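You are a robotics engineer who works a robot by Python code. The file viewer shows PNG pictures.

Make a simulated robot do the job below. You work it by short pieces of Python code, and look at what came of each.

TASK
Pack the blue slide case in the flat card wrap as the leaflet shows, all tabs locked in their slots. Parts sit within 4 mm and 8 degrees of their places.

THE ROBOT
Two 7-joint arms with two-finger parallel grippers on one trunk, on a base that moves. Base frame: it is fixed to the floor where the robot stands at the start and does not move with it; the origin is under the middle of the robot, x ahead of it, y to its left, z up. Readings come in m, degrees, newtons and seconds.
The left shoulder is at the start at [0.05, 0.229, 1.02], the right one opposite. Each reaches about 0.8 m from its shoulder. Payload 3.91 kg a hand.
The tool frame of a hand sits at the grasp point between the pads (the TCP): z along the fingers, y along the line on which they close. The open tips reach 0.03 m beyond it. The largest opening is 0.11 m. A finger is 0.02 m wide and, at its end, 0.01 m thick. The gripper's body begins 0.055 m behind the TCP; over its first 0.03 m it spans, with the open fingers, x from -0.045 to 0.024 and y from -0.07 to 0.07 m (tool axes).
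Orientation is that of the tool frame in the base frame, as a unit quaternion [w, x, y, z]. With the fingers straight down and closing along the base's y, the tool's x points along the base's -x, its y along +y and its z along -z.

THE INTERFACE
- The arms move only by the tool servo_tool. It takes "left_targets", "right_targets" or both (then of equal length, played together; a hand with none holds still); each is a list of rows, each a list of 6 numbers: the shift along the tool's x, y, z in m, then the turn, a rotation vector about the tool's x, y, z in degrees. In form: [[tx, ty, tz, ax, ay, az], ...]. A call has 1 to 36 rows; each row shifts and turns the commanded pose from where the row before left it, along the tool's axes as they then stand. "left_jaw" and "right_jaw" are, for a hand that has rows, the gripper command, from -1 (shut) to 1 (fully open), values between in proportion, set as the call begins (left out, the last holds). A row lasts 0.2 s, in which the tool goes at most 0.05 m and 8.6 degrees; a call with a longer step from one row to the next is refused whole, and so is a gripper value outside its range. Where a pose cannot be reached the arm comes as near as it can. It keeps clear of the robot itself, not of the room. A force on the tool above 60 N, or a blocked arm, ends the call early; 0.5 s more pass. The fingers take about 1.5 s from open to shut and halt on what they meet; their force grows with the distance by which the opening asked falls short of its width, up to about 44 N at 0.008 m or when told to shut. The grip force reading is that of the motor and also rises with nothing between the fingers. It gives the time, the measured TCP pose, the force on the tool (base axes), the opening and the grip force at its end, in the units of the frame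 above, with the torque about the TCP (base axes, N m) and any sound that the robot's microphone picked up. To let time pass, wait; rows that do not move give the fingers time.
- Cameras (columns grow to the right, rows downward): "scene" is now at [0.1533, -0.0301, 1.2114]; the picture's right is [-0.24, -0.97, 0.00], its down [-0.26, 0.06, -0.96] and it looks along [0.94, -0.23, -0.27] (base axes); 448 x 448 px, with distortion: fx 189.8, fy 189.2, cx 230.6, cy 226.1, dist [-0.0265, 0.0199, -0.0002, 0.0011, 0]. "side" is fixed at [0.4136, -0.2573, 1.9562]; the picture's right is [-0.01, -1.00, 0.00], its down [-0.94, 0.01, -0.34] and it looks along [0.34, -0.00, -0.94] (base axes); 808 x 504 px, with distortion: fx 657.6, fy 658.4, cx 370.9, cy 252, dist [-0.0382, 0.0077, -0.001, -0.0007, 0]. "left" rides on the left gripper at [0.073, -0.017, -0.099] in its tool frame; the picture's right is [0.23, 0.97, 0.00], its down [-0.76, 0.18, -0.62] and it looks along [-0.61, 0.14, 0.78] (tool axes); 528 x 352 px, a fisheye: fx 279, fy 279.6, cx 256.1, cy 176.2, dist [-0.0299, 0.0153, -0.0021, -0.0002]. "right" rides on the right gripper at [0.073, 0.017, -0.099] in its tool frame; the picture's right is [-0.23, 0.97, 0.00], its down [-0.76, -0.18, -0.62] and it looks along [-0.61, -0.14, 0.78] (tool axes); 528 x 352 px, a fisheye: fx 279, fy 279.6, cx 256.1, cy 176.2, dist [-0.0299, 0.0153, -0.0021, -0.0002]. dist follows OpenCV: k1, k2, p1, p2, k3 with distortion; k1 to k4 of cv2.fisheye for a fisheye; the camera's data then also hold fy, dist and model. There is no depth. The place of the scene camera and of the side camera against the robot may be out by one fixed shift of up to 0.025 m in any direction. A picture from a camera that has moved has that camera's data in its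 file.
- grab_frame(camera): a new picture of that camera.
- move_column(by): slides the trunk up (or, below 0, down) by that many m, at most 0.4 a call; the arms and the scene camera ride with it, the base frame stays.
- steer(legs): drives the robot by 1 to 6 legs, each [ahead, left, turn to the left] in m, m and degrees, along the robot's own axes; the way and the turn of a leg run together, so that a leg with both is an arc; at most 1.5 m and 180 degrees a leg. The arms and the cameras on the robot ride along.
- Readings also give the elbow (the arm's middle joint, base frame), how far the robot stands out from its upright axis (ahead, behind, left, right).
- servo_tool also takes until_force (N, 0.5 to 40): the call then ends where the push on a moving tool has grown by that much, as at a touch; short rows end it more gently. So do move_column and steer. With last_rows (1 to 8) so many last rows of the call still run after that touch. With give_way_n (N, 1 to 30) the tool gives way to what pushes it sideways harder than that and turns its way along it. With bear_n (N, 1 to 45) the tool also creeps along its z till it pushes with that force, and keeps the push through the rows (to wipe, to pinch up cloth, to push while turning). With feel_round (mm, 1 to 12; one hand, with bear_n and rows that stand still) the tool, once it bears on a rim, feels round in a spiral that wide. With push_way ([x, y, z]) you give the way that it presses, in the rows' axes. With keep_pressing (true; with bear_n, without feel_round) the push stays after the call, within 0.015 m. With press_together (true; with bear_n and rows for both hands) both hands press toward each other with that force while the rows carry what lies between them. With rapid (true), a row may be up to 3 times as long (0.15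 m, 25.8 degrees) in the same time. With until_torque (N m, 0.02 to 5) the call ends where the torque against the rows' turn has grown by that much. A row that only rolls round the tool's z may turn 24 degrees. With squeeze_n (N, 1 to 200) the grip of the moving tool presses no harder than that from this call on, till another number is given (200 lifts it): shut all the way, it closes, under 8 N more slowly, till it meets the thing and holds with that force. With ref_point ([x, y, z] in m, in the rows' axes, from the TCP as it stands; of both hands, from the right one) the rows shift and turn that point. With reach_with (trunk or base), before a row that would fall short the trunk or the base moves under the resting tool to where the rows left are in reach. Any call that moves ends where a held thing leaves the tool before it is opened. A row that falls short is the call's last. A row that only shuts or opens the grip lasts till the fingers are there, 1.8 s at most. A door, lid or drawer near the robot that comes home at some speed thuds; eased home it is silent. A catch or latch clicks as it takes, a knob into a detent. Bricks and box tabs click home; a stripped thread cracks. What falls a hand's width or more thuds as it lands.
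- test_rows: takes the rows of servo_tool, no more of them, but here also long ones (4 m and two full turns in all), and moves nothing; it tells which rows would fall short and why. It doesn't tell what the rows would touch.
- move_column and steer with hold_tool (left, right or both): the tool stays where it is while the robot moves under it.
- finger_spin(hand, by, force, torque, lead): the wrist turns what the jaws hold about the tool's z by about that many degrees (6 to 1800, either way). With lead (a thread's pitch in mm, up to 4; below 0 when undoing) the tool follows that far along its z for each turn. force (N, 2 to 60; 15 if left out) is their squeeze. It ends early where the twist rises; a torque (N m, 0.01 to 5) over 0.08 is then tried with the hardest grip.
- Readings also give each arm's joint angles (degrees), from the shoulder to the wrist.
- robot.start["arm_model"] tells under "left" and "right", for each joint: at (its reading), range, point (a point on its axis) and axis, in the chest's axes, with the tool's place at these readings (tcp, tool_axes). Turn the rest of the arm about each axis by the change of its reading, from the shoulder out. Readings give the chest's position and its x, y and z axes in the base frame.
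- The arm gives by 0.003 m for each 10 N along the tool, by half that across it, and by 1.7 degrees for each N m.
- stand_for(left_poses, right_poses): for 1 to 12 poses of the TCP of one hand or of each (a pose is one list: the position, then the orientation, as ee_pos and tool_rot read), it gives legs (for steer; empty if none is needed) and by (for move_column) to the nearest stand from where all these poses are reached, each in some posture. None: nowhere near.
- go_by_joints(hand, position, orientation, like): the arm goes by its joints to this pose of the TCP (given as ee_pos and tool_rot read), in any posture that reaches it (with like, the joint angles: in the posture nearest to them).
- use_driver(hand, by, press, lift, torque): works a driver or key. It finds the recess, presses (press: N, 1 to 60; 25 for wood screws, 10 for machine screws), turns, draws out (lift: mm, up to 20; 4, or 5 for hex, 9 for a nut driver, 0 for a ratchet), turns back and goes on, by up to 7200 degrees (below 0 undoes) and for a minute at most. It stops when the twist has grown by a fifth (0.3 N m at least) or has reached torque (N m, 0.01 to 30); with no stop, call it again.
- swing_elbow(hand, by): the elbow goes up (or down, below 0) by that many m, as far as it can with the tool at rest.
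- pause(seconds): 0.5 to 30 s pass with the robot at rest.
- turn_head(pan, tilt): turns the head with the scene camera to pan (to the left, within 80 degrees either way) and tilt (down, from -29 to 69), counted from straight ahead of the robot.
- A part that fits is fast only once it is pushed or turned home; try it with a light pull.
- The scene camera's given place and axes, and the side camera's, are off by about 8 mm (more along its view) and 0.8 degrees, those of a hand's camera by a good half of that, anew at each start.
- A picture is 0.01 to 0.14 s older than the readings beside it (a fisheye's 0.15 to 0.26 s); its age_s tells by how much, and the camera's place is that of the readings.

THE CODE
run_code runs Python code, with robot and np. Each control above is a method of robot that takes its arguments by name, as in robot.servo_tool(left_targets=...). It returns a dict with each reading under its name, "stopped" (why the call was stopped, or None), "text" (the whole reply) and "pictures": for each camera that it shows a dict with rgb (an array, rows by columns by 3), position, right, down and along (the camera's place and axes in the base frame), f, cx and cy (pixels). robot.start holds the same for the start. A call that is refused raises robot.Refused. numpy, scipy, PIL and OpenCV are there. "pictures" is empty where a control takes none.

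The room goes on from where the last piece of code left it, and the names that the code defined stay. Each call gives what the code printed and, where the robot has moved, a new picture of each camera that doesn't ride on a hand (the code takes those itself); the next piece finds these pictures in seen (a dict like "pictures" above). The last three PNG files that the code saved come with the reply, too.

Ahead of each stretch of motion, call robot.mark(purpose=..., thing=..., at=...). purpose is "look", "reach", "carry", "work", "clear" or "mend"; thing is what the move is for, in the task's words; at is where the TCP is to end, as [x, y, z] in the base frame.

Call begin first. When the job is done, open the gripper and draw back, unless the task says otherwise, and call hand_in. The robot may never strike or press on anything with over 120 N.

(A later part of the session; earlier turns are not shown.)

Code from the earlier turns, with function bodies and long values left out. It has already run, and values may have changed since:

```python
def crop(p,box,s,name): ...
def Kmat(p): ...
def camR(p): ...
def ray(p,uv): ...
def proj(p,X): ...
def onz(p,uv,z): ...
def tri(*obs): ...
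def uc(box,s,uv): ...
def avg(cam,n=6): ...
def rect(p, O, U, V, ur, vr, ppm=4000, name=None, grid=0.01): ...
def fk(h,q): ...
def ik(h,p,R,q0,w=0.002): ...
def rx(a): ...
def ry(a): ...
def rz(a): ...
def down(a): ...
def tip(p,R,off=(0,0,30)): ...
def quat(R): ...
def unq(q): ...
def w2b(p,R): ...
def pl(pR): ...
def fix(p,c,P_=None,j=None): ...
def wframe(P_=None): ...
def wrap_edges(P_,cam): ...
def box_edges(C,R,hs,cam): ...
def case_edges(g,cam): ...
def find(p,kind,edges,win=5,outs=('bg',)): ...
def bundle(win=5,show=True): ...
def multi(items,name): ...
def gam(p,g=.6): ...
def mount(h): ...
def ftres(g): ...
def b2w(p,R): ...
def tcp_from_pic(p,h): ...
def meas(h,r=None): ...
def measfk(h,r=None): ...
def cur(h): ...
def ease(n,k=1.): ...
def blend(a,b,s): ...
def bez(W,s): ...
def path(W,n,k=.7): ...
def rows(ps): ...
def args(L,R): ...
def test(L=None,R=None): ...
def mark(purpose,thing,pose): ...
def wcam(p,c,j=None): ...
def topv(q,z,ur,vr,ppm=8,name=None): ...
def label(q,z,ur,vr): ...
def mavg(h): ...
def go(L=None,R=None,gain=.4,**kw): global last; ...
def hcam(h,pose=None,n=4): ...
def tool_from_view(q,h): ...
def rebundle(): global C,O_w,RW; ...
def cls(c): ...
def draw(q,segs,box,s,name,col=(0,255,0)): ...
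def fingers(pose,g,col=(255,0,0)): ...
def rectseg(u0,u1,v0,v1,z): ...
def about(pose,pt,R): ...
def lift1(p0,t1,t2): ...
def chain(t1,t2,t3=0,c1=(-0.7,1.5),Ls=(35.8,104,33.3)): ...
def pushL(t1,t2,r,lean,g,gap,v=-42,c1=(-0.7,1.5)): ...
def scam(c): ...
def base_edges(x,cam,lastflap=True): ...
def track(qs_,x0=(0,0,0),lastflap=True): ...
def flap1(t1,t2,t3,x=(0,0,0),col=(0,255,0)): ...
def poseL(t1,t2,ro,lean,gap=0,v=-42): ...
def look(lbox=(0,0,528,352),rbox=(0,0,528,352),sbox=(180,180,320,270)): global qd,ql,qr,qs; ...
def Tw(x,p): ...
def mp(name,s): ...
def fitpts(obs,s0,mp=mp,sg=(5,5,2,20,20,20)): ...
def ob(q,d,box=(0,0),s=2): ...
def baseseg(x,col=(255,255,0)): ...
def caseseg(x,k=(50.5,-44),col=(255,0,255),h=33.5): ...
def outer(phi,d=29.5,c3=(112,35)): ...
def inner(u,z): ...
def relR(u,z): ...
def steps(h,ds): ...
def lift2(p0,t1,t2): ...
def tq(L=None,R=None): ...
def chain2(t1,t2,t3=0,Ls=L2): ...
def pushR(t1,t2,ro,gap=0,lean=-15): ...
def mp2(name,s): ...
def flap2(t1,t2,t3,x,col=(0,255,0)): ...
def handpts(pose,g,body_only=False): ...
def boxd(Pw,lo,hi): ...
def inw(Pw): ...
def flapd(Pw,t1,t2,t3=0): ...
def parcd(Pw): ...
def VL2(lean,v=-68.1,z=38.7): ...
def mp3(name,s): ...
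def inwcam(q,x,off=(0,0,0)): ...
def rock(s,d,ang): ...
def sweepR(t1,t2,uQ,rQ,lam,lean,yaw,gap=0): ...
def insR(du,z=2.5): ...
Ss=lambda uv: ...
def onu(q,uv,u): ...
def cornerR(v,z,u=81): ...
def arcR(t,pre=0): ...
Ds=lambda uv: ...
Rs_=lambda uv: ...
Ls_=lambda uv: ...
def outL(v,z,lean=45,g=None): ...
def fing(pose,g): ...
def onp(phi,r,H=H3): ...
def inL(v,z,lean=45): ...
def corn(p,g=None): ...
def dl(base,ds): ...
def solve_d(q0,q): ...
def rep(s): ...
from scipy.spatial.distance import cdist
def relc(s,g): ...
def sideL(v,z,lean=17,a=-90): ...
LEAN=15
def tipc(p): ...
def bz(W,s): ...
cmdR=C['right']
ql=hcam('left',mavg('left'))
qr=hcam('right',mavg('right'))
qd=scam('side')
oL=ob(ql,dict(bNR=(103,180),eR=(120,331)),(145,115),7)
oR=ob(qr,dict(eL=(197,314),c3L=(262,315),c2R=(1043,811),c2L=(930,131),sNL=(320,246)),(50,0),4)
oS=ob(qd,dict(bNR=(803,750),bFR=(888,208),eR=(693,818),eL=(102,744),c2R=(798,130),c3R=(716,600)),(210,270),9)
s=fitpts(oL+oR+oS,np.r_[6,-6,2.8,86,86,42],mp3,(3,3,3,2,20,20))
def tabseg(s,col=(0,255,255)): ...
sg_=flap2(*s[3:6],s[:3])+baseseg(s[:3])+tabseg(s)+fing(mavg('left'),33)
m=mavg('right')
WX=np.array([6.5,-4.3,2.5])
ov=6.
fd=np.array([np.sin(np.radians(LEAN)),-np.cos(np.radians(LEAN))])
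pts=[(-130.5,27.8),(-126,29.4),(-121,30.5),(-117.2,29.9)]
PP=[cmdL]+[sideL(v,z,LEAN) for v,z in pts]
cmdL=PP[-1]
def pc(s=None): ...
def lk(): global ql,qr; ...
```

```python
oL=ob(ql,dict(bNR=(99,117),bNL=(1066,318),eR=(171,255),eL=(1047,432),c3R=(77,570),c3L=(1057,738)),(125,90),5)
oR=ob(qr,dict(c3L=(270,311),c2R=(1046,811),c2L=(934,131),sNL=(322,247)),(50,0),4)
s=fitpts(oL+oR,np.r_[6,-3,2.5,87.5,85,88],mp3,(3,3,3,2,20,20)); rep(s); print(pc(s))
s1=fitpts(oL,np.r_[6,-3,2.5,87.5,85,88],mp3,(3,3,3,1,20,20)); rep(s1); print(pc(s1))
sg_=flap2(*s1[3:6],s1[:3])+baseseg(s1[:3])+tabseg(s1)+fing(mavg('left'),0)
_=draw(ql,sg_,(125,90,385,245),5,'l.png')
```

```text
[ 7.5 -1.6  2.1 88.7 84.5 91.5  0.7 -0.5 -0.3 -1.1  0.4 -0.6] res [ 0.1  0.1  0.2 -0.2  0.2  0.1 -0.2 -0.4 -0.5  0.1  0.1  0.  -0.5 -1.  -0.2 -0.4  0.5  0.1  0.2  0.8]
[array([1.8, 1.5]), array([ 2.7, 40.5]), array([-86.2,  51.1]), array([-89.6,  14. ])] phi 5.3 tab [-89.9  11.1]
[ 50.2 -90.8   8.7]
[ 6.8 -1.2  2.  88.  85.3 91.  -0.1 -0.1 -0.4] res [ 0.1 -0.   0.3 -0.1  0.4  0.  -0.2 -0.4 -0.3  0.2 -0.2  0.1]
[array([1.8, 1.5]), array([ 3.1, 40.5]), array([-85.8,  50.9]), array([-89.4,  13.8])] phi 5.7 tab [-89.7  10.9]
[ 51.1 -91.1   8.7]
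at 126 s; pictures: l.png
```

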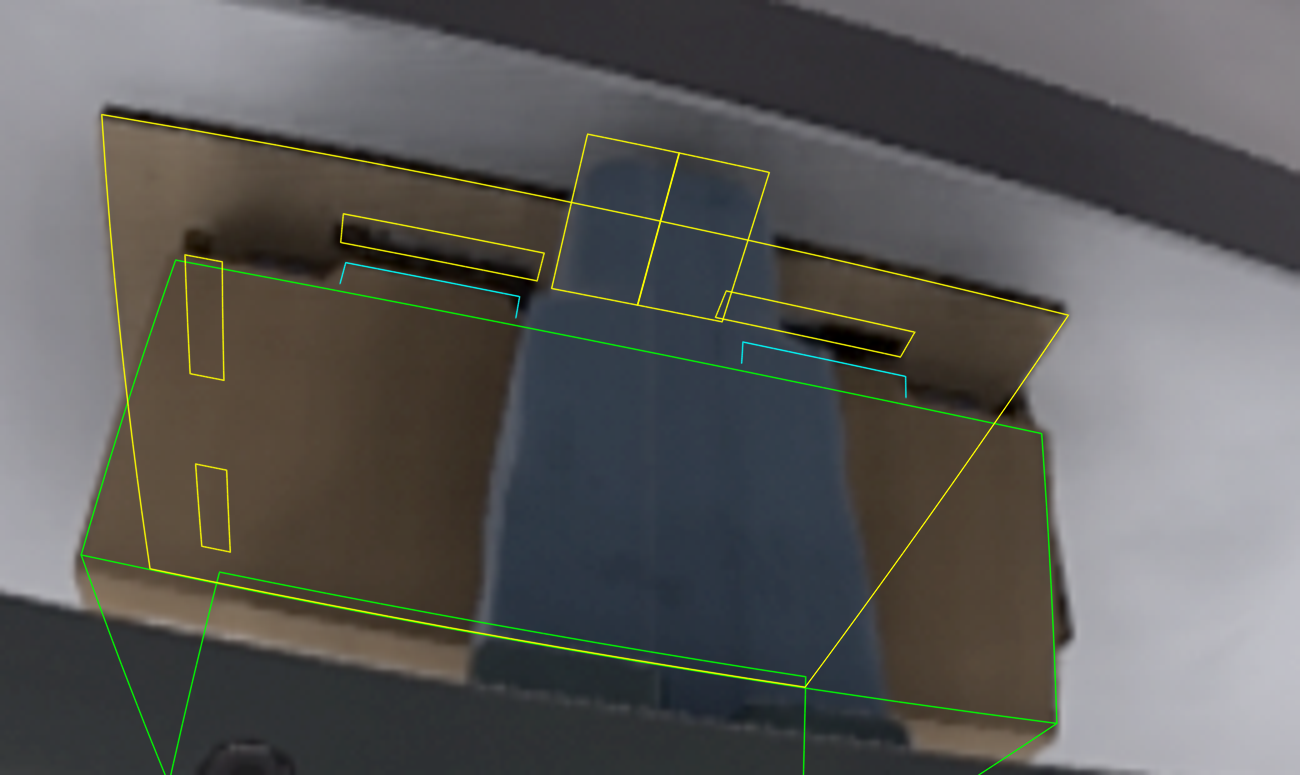

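```python
PR=dl(cmdR,[(-0.1,-2),(-0.2,-4.5),(-0.3,-7),(-0.4,-9),(-0.5,-10.6),(-0.5,-12),(-0.5,-13),(-0.5,-13)])
mark('work','tabs of the FOLD LAST flap',PR[-1])
go(R=PR,gain=0); cmdR=PR[-1]
print(pc(s)); lk()
```

```text
t 127.2 stopped None
  left tcp [  60.9 -108.3   35.3] err None F [-0.73 -3.28  0.1 ] T [-0.07 -0.    0.  ] gap 0.0001 grip 32.1 q [103.7, -1.8, -122.2, 105.3, -100.4, 59.7, -67.8]
  right tcp [ 59.1 -14.9  65.4] err [-0.  -1.5  7.  -0.7  0.1  0.1] F [ 0.66  2.56 13.3 ] T [-0.34 -0.05  0.03] gap 0.0488 grip 1.4 q [89.2, 14.6, -103.1, 76.3, -75.7, 84.1, -32.8]
  >> heard: click, click
[ 49.4 -91.2   8.9]
at 127 s; pictures: scene, side, l.png, r.png
```

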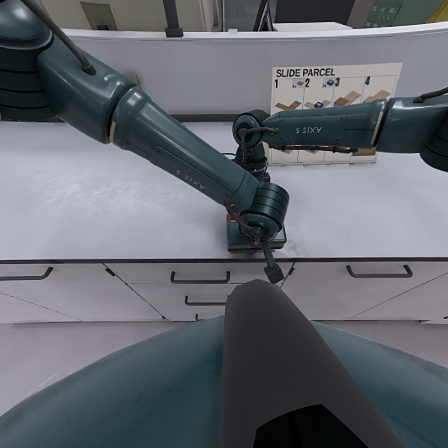

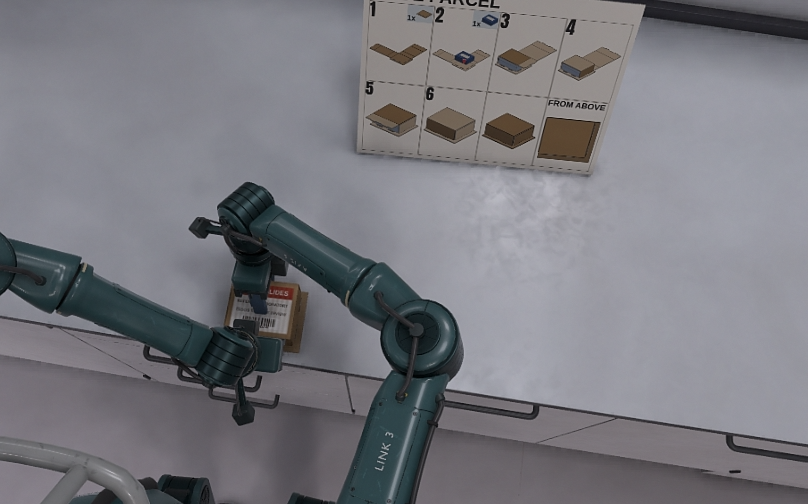

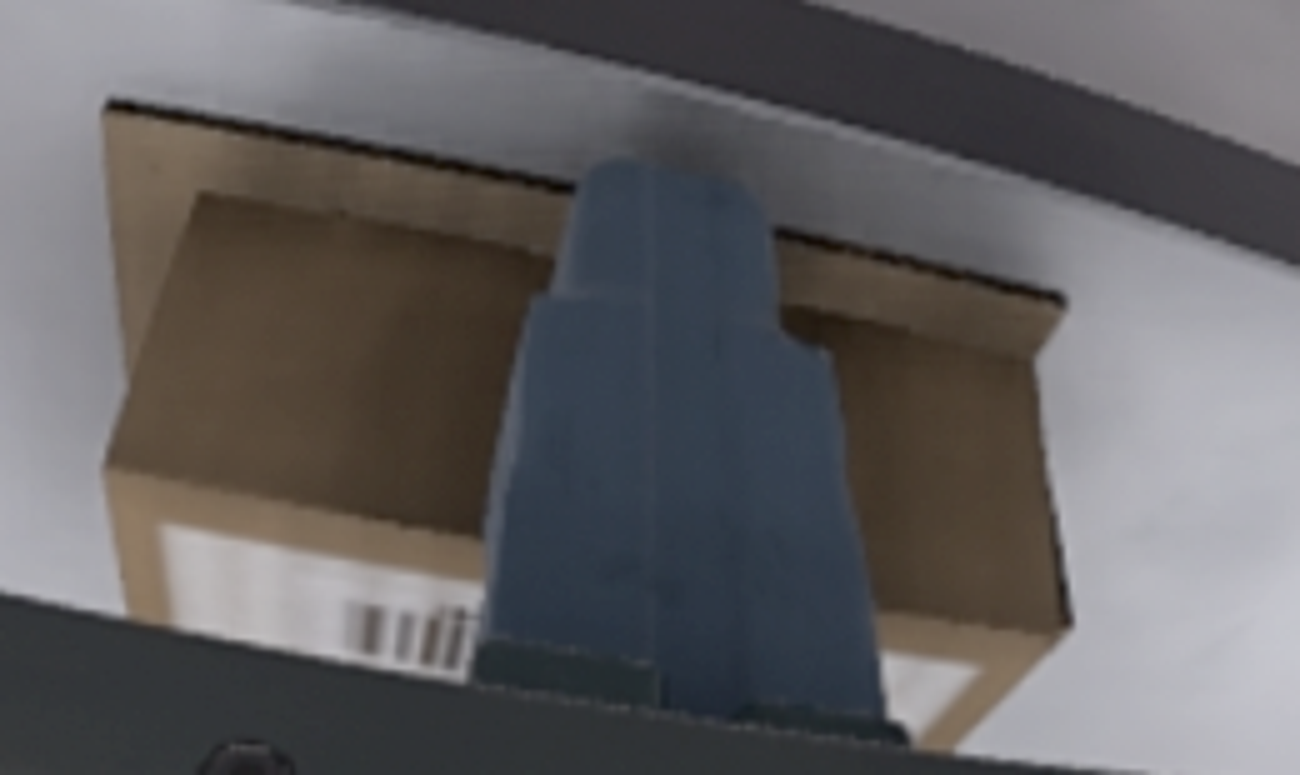

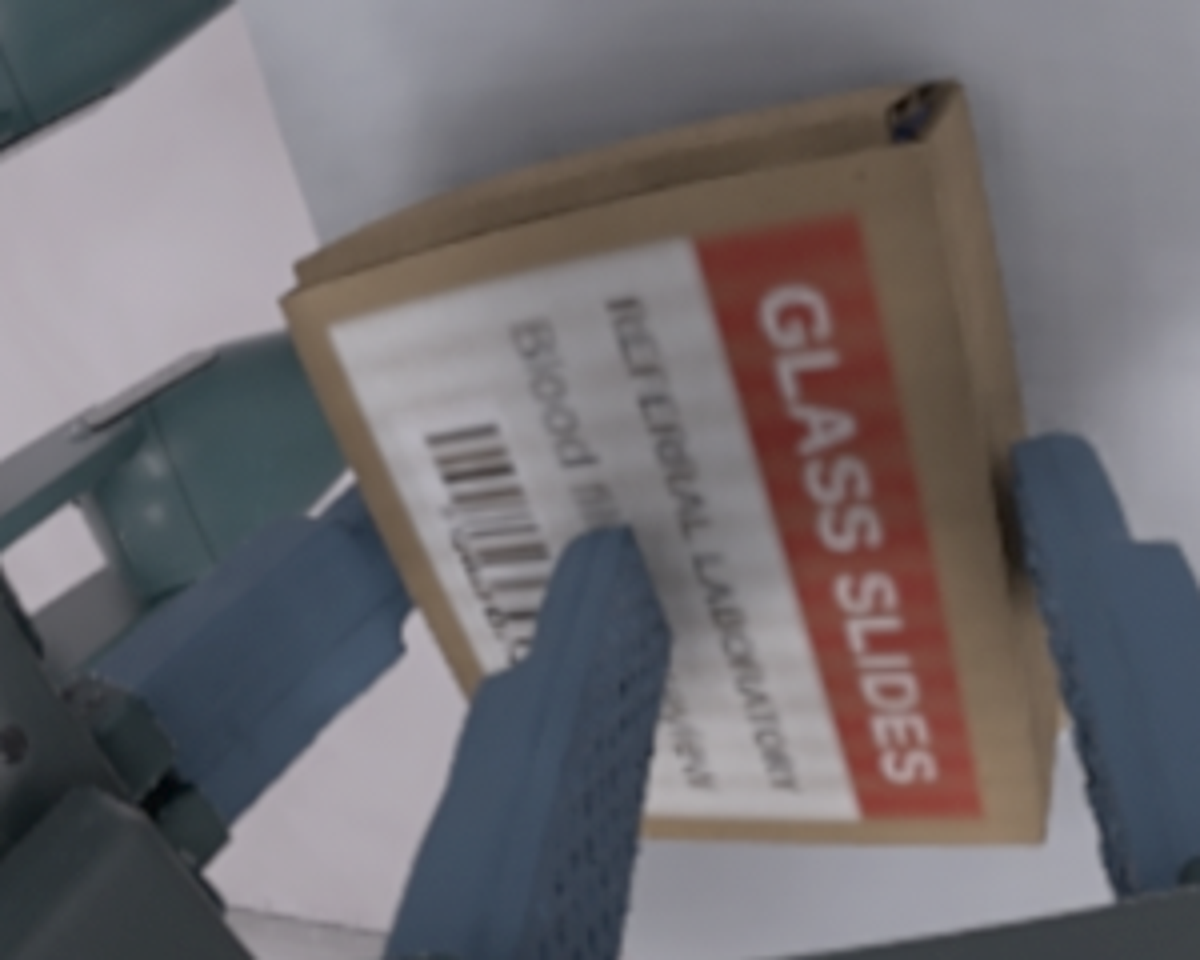

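```python
PP=dl(cmdL,[(-2,0),(-5,0.5),(-9,2.5),(-13,5.5),(-16.5,9),(-19,12),(-20,13.5)])
PR=dl(cmdR,[(0,1),(0.2,4),(1.5,8.5),(4,15),(6,23),(7.5,30),(8,34)])
mark('clear','card wrap',PR[-1])
go(L=PP,R=PR,gain=0); cmdL=PP[-1]; cmdR=PR[-1]
lk(); qd=scam('side'); _=draw(qd,[],(210,270,320,380),9,'sd.png')
```

```text
t 129.1 stopped None
  left tcp [  62.5 -128.3   50.1] err [-1.  -0.6  1.6 -0.1 -0.3  0. ] F [-0.21  0.06  0.4 ] T [ 0.02 -0.01 -0.01] gap 0.0001 grip 32.1 q [105.7, -2.0, -120.4, 109.5, -100.1, 61.4, -64.2]
  right tcp [58.9 -7.5 91.9] err [ 0.1 -2.1 -0.4 -0.4  0.  -0.1] F [-0.02  0.1  -0.2 ] T [-0.02  0.01  0.  ] gap 0.0481 grip 0.0 q [91.7, 14.7, -101.6, 75.8, -74.2, 86.8, -33.1]
at 129 s; pictures: scene, side, l.png, r.png, sd.png
```

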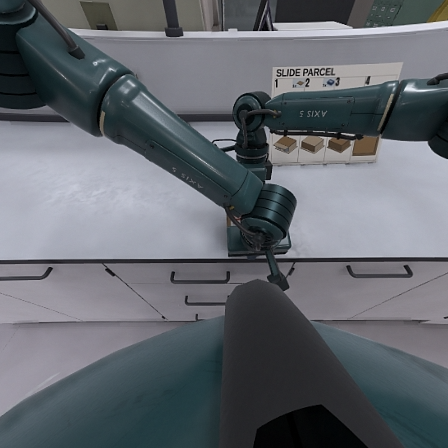

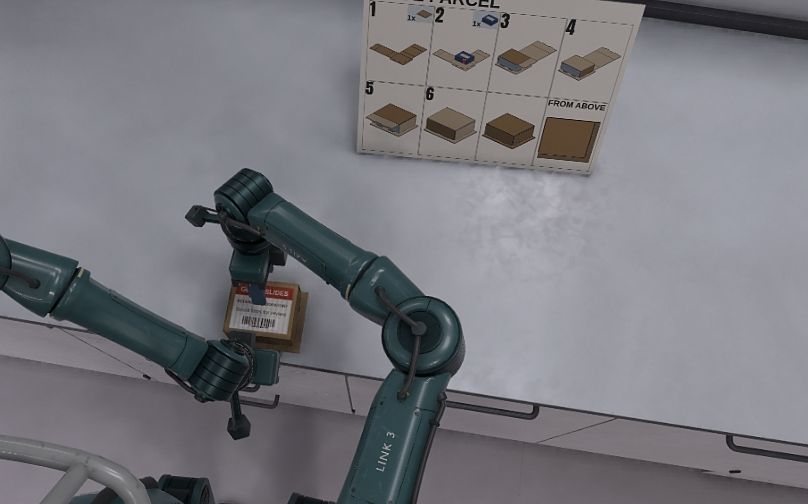

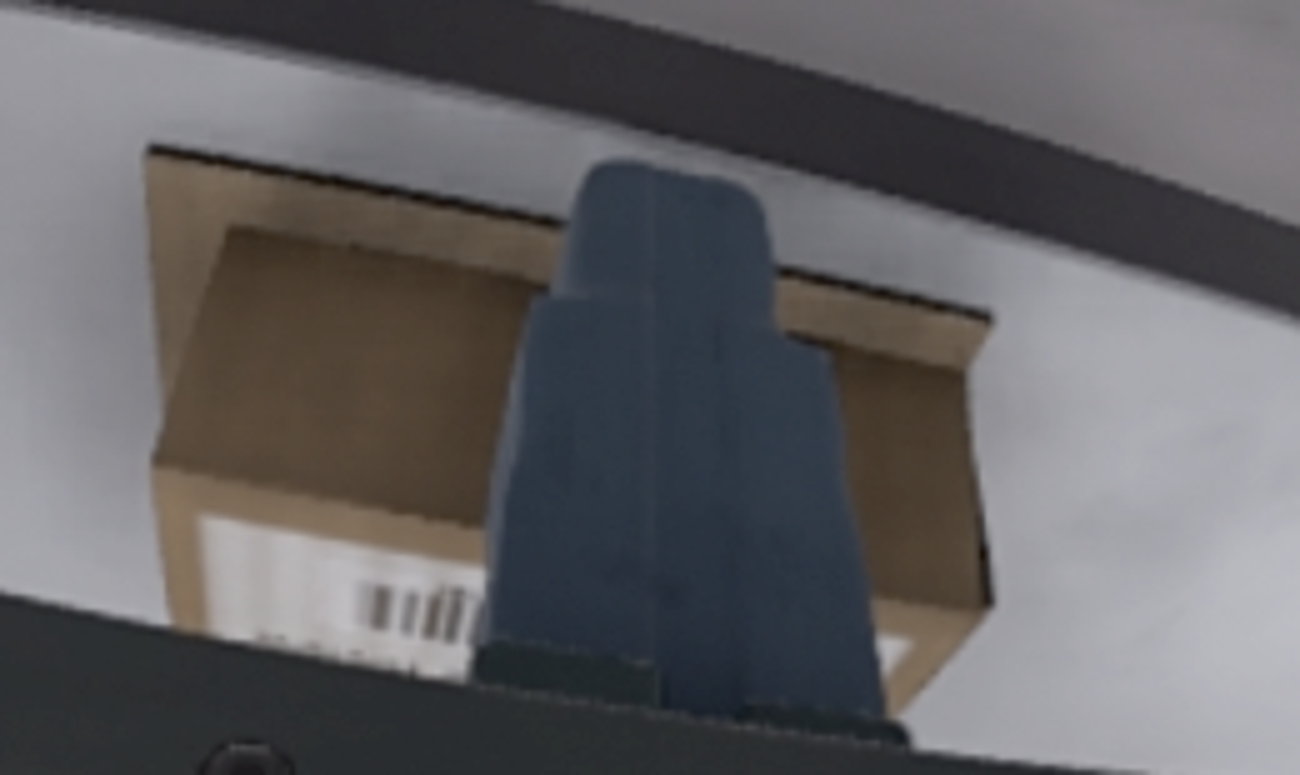

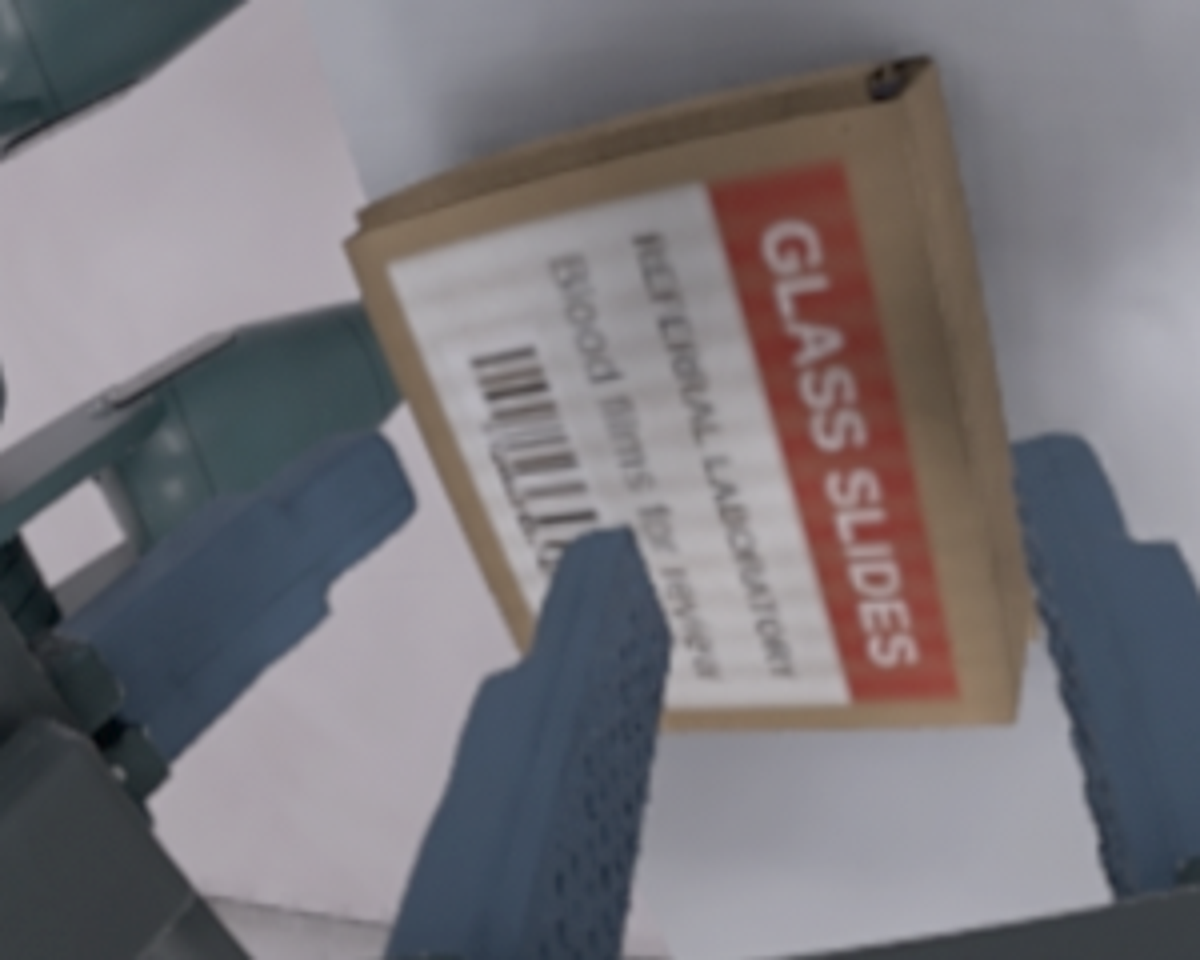

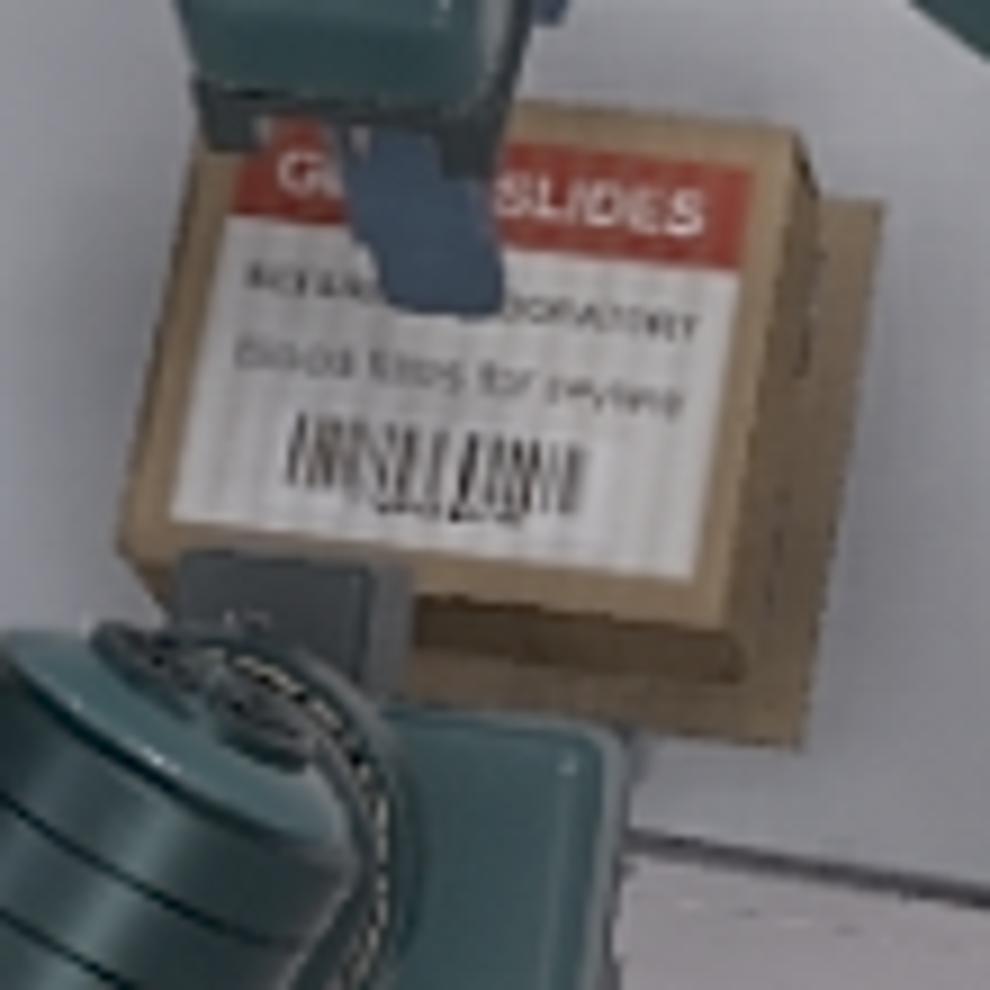

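```python
oL=ob(ql,dict(bNR=(143,155),bNL=(992,324),eR=(228,227),eL=(966,371),c3R=(153,464),c3L=(985,607)),(125,90),5)
oR=ob(qr,dict(c3L=(348,244),c2R=(1013,722),c2L=(906,100),sNL=(361,211)),(50,0),4)
s=fitpts(oL+oR,np.r_[6,-3,2.5,88,92,88],mp3,(3,3,3,3,20,20)); rep(s)
eL_=(cmdL[0]+np.array([-140,-10,110.]),cmdL[1]); eR_=(cmdR[0]+np.array([170,-70,90.]),cmdR[1])
PP=path([cmdL,(cmdL[0]+np.array([-25,-25,70.]),cmdL[1]),eL_],10)
PR=path([cmdR,(cmdR[0]+np.array([50,5,70.]),cmdR[1]),eR_],10)
test(L=PP,R=PR)
print([cdist(handpts(a,110),handpts(b,110)).min().round() for a,b in zip(PP,PR)])
if 'every row is in reach' in robot.test_rows(**args(PP,PR))['text']:
    mark('clear','card wrap',PR[-1])
    go(L=PP,R=PR,left_jaw=1,right_jaw=1)
    qd=scam('side'); qs=scam('scene')
    draw(qd,[],(210,270,320,380),9,'sd.png'); draw(qd,[],(345,0,655,185),4,'leaf.png'); _=draw(qs,[],(200,190,310,275),9,'sc.png')
```

```text
[ 6.7 -2.8  2.5 89.9 90.2 90.1  0.5  0.1 -0.5 -0.6 -0.1 -0.4] res [ 0.2 -0.2  0.5 -0.1  0.7 -0.2 -0.5 -0.  -0.2 -0.1 -1.1  0.9 -0.2 -1.4  0.7  0.  -1.9  0.   0.8  0.3]
[array([1.8, 1.5]), array([ 1.9, 40.5]), array([-87.6,  40.4]), array([-87.5,   3.2])] phi -0.2 tab [-87.4   0.2]
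left_targets 10 max step 0.0257 0.0
right_targets 10 max step 0.0298 0.0
every row is in reach
[np.float64(27.0), np.float64(28.0), np.float64(31.0), np.float64(34.0), np.float64(48.0), np.float64(53.0), np.float64(82.0), np.float64(93.0), np.float64(110.0), np.float64(133.0), np.float64(150.0)]
t 131.5 stopped None
  left tcp [ -77.8 -137.4  158.4] err [-1.3  0.3 -0.1  0.1 -0.2 -0.3] F [ 0.15 -0.28  0.1 ] T [ 0.04 -0.    0.02] gap 0.1103 grip 0.0 q [123.0, 29.8, -118.1, 133.0, -91.2, 66.0, -78.8]
  right tcp [228.2 -76.9 183.5] err [-0.6 -1.5  1.2 -0.2  0.1 -0.1] F [-1.07  0.31  0.5 ] T [ 0.01  0.   -0.02] gap 0.1098 grip 0.1 q [104.2, 48.7, -100.1, 106.1, -70.1, 95.8, -35.5]
at 131 s; pictures: scene, side, sd.png, leaf.png, sc.png
```

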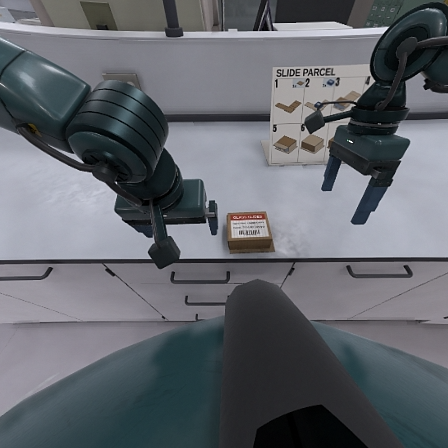

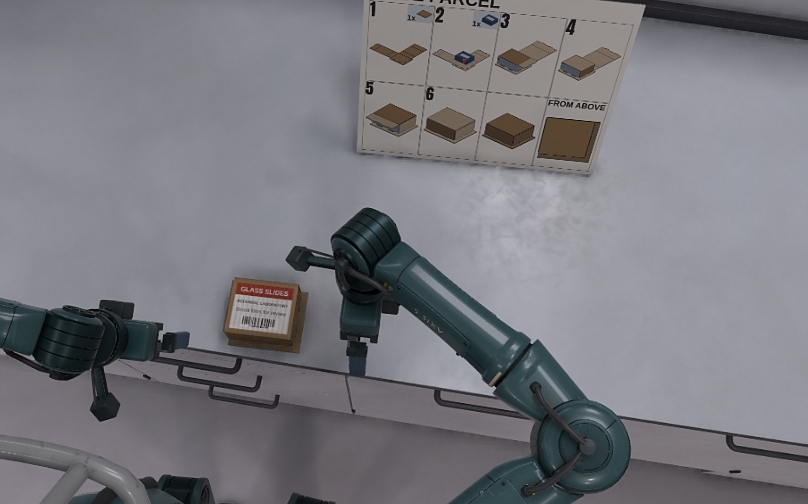

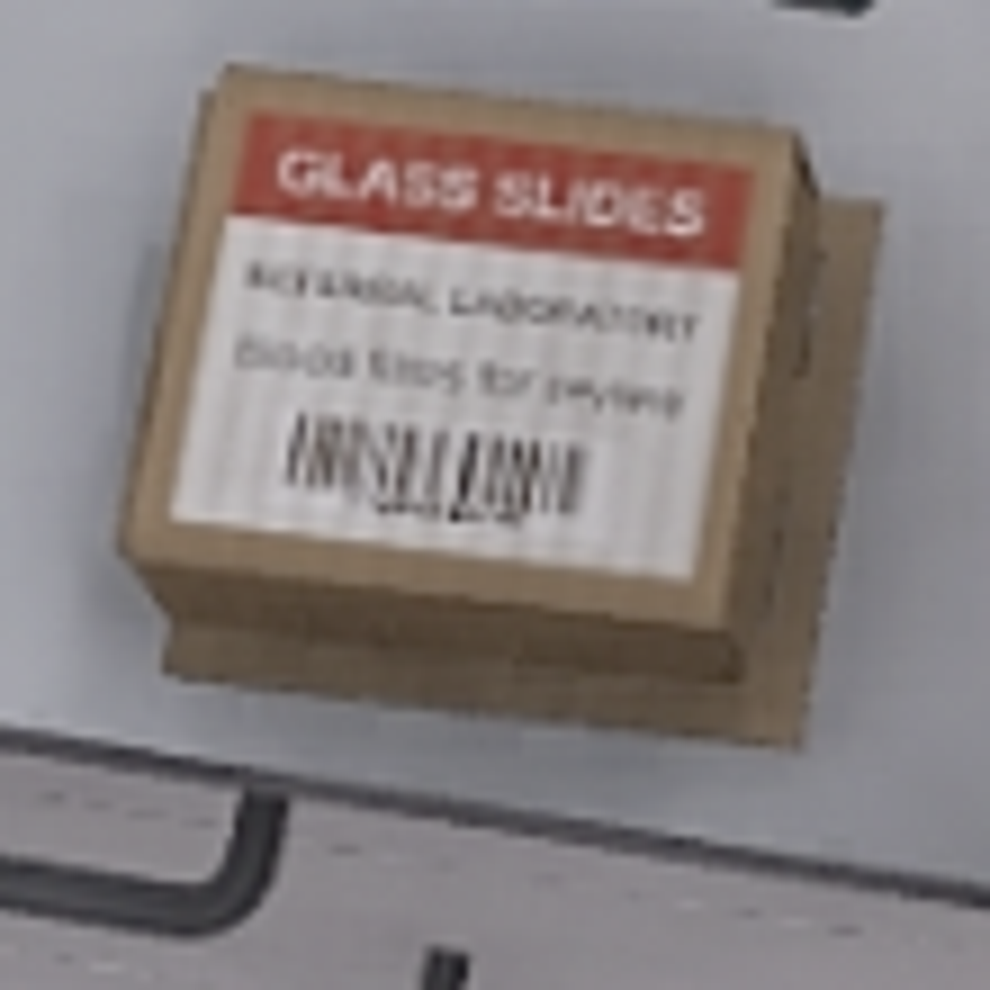

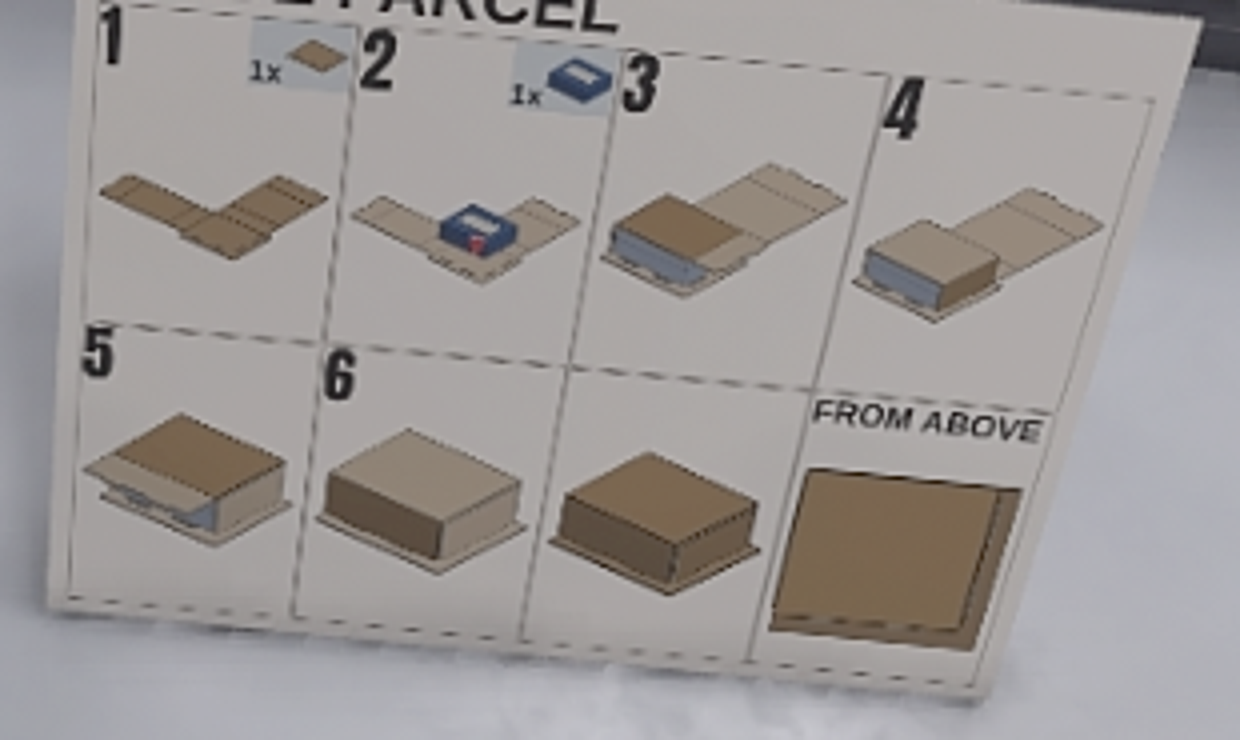

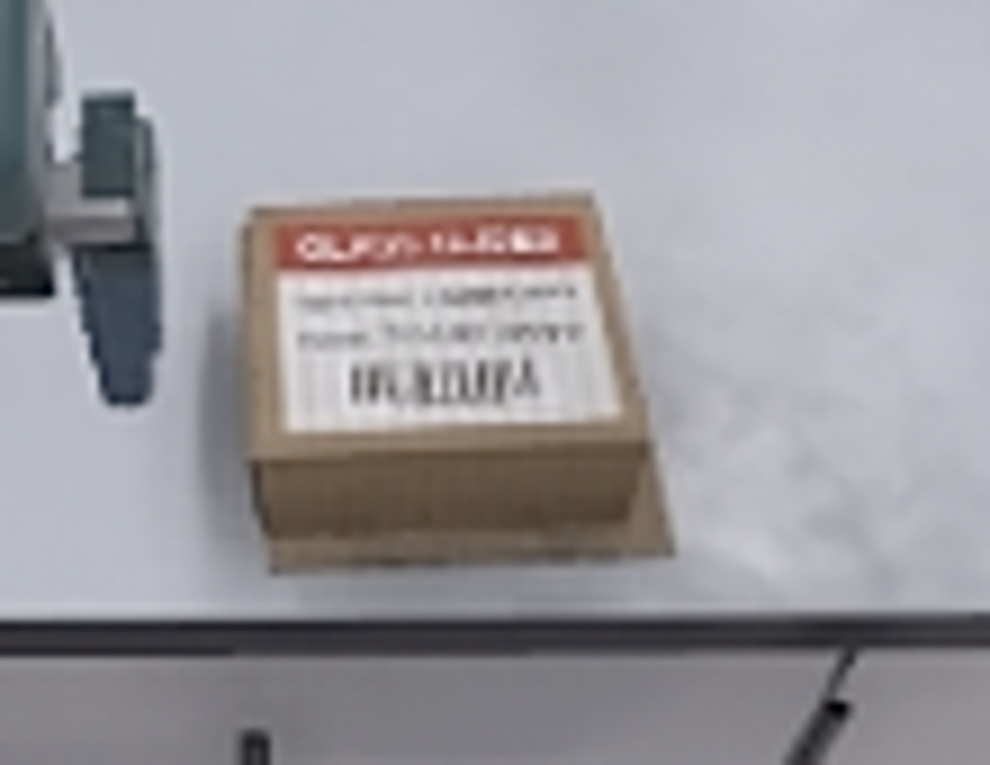

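Request:
hand_in()

```text
Handed in.
```

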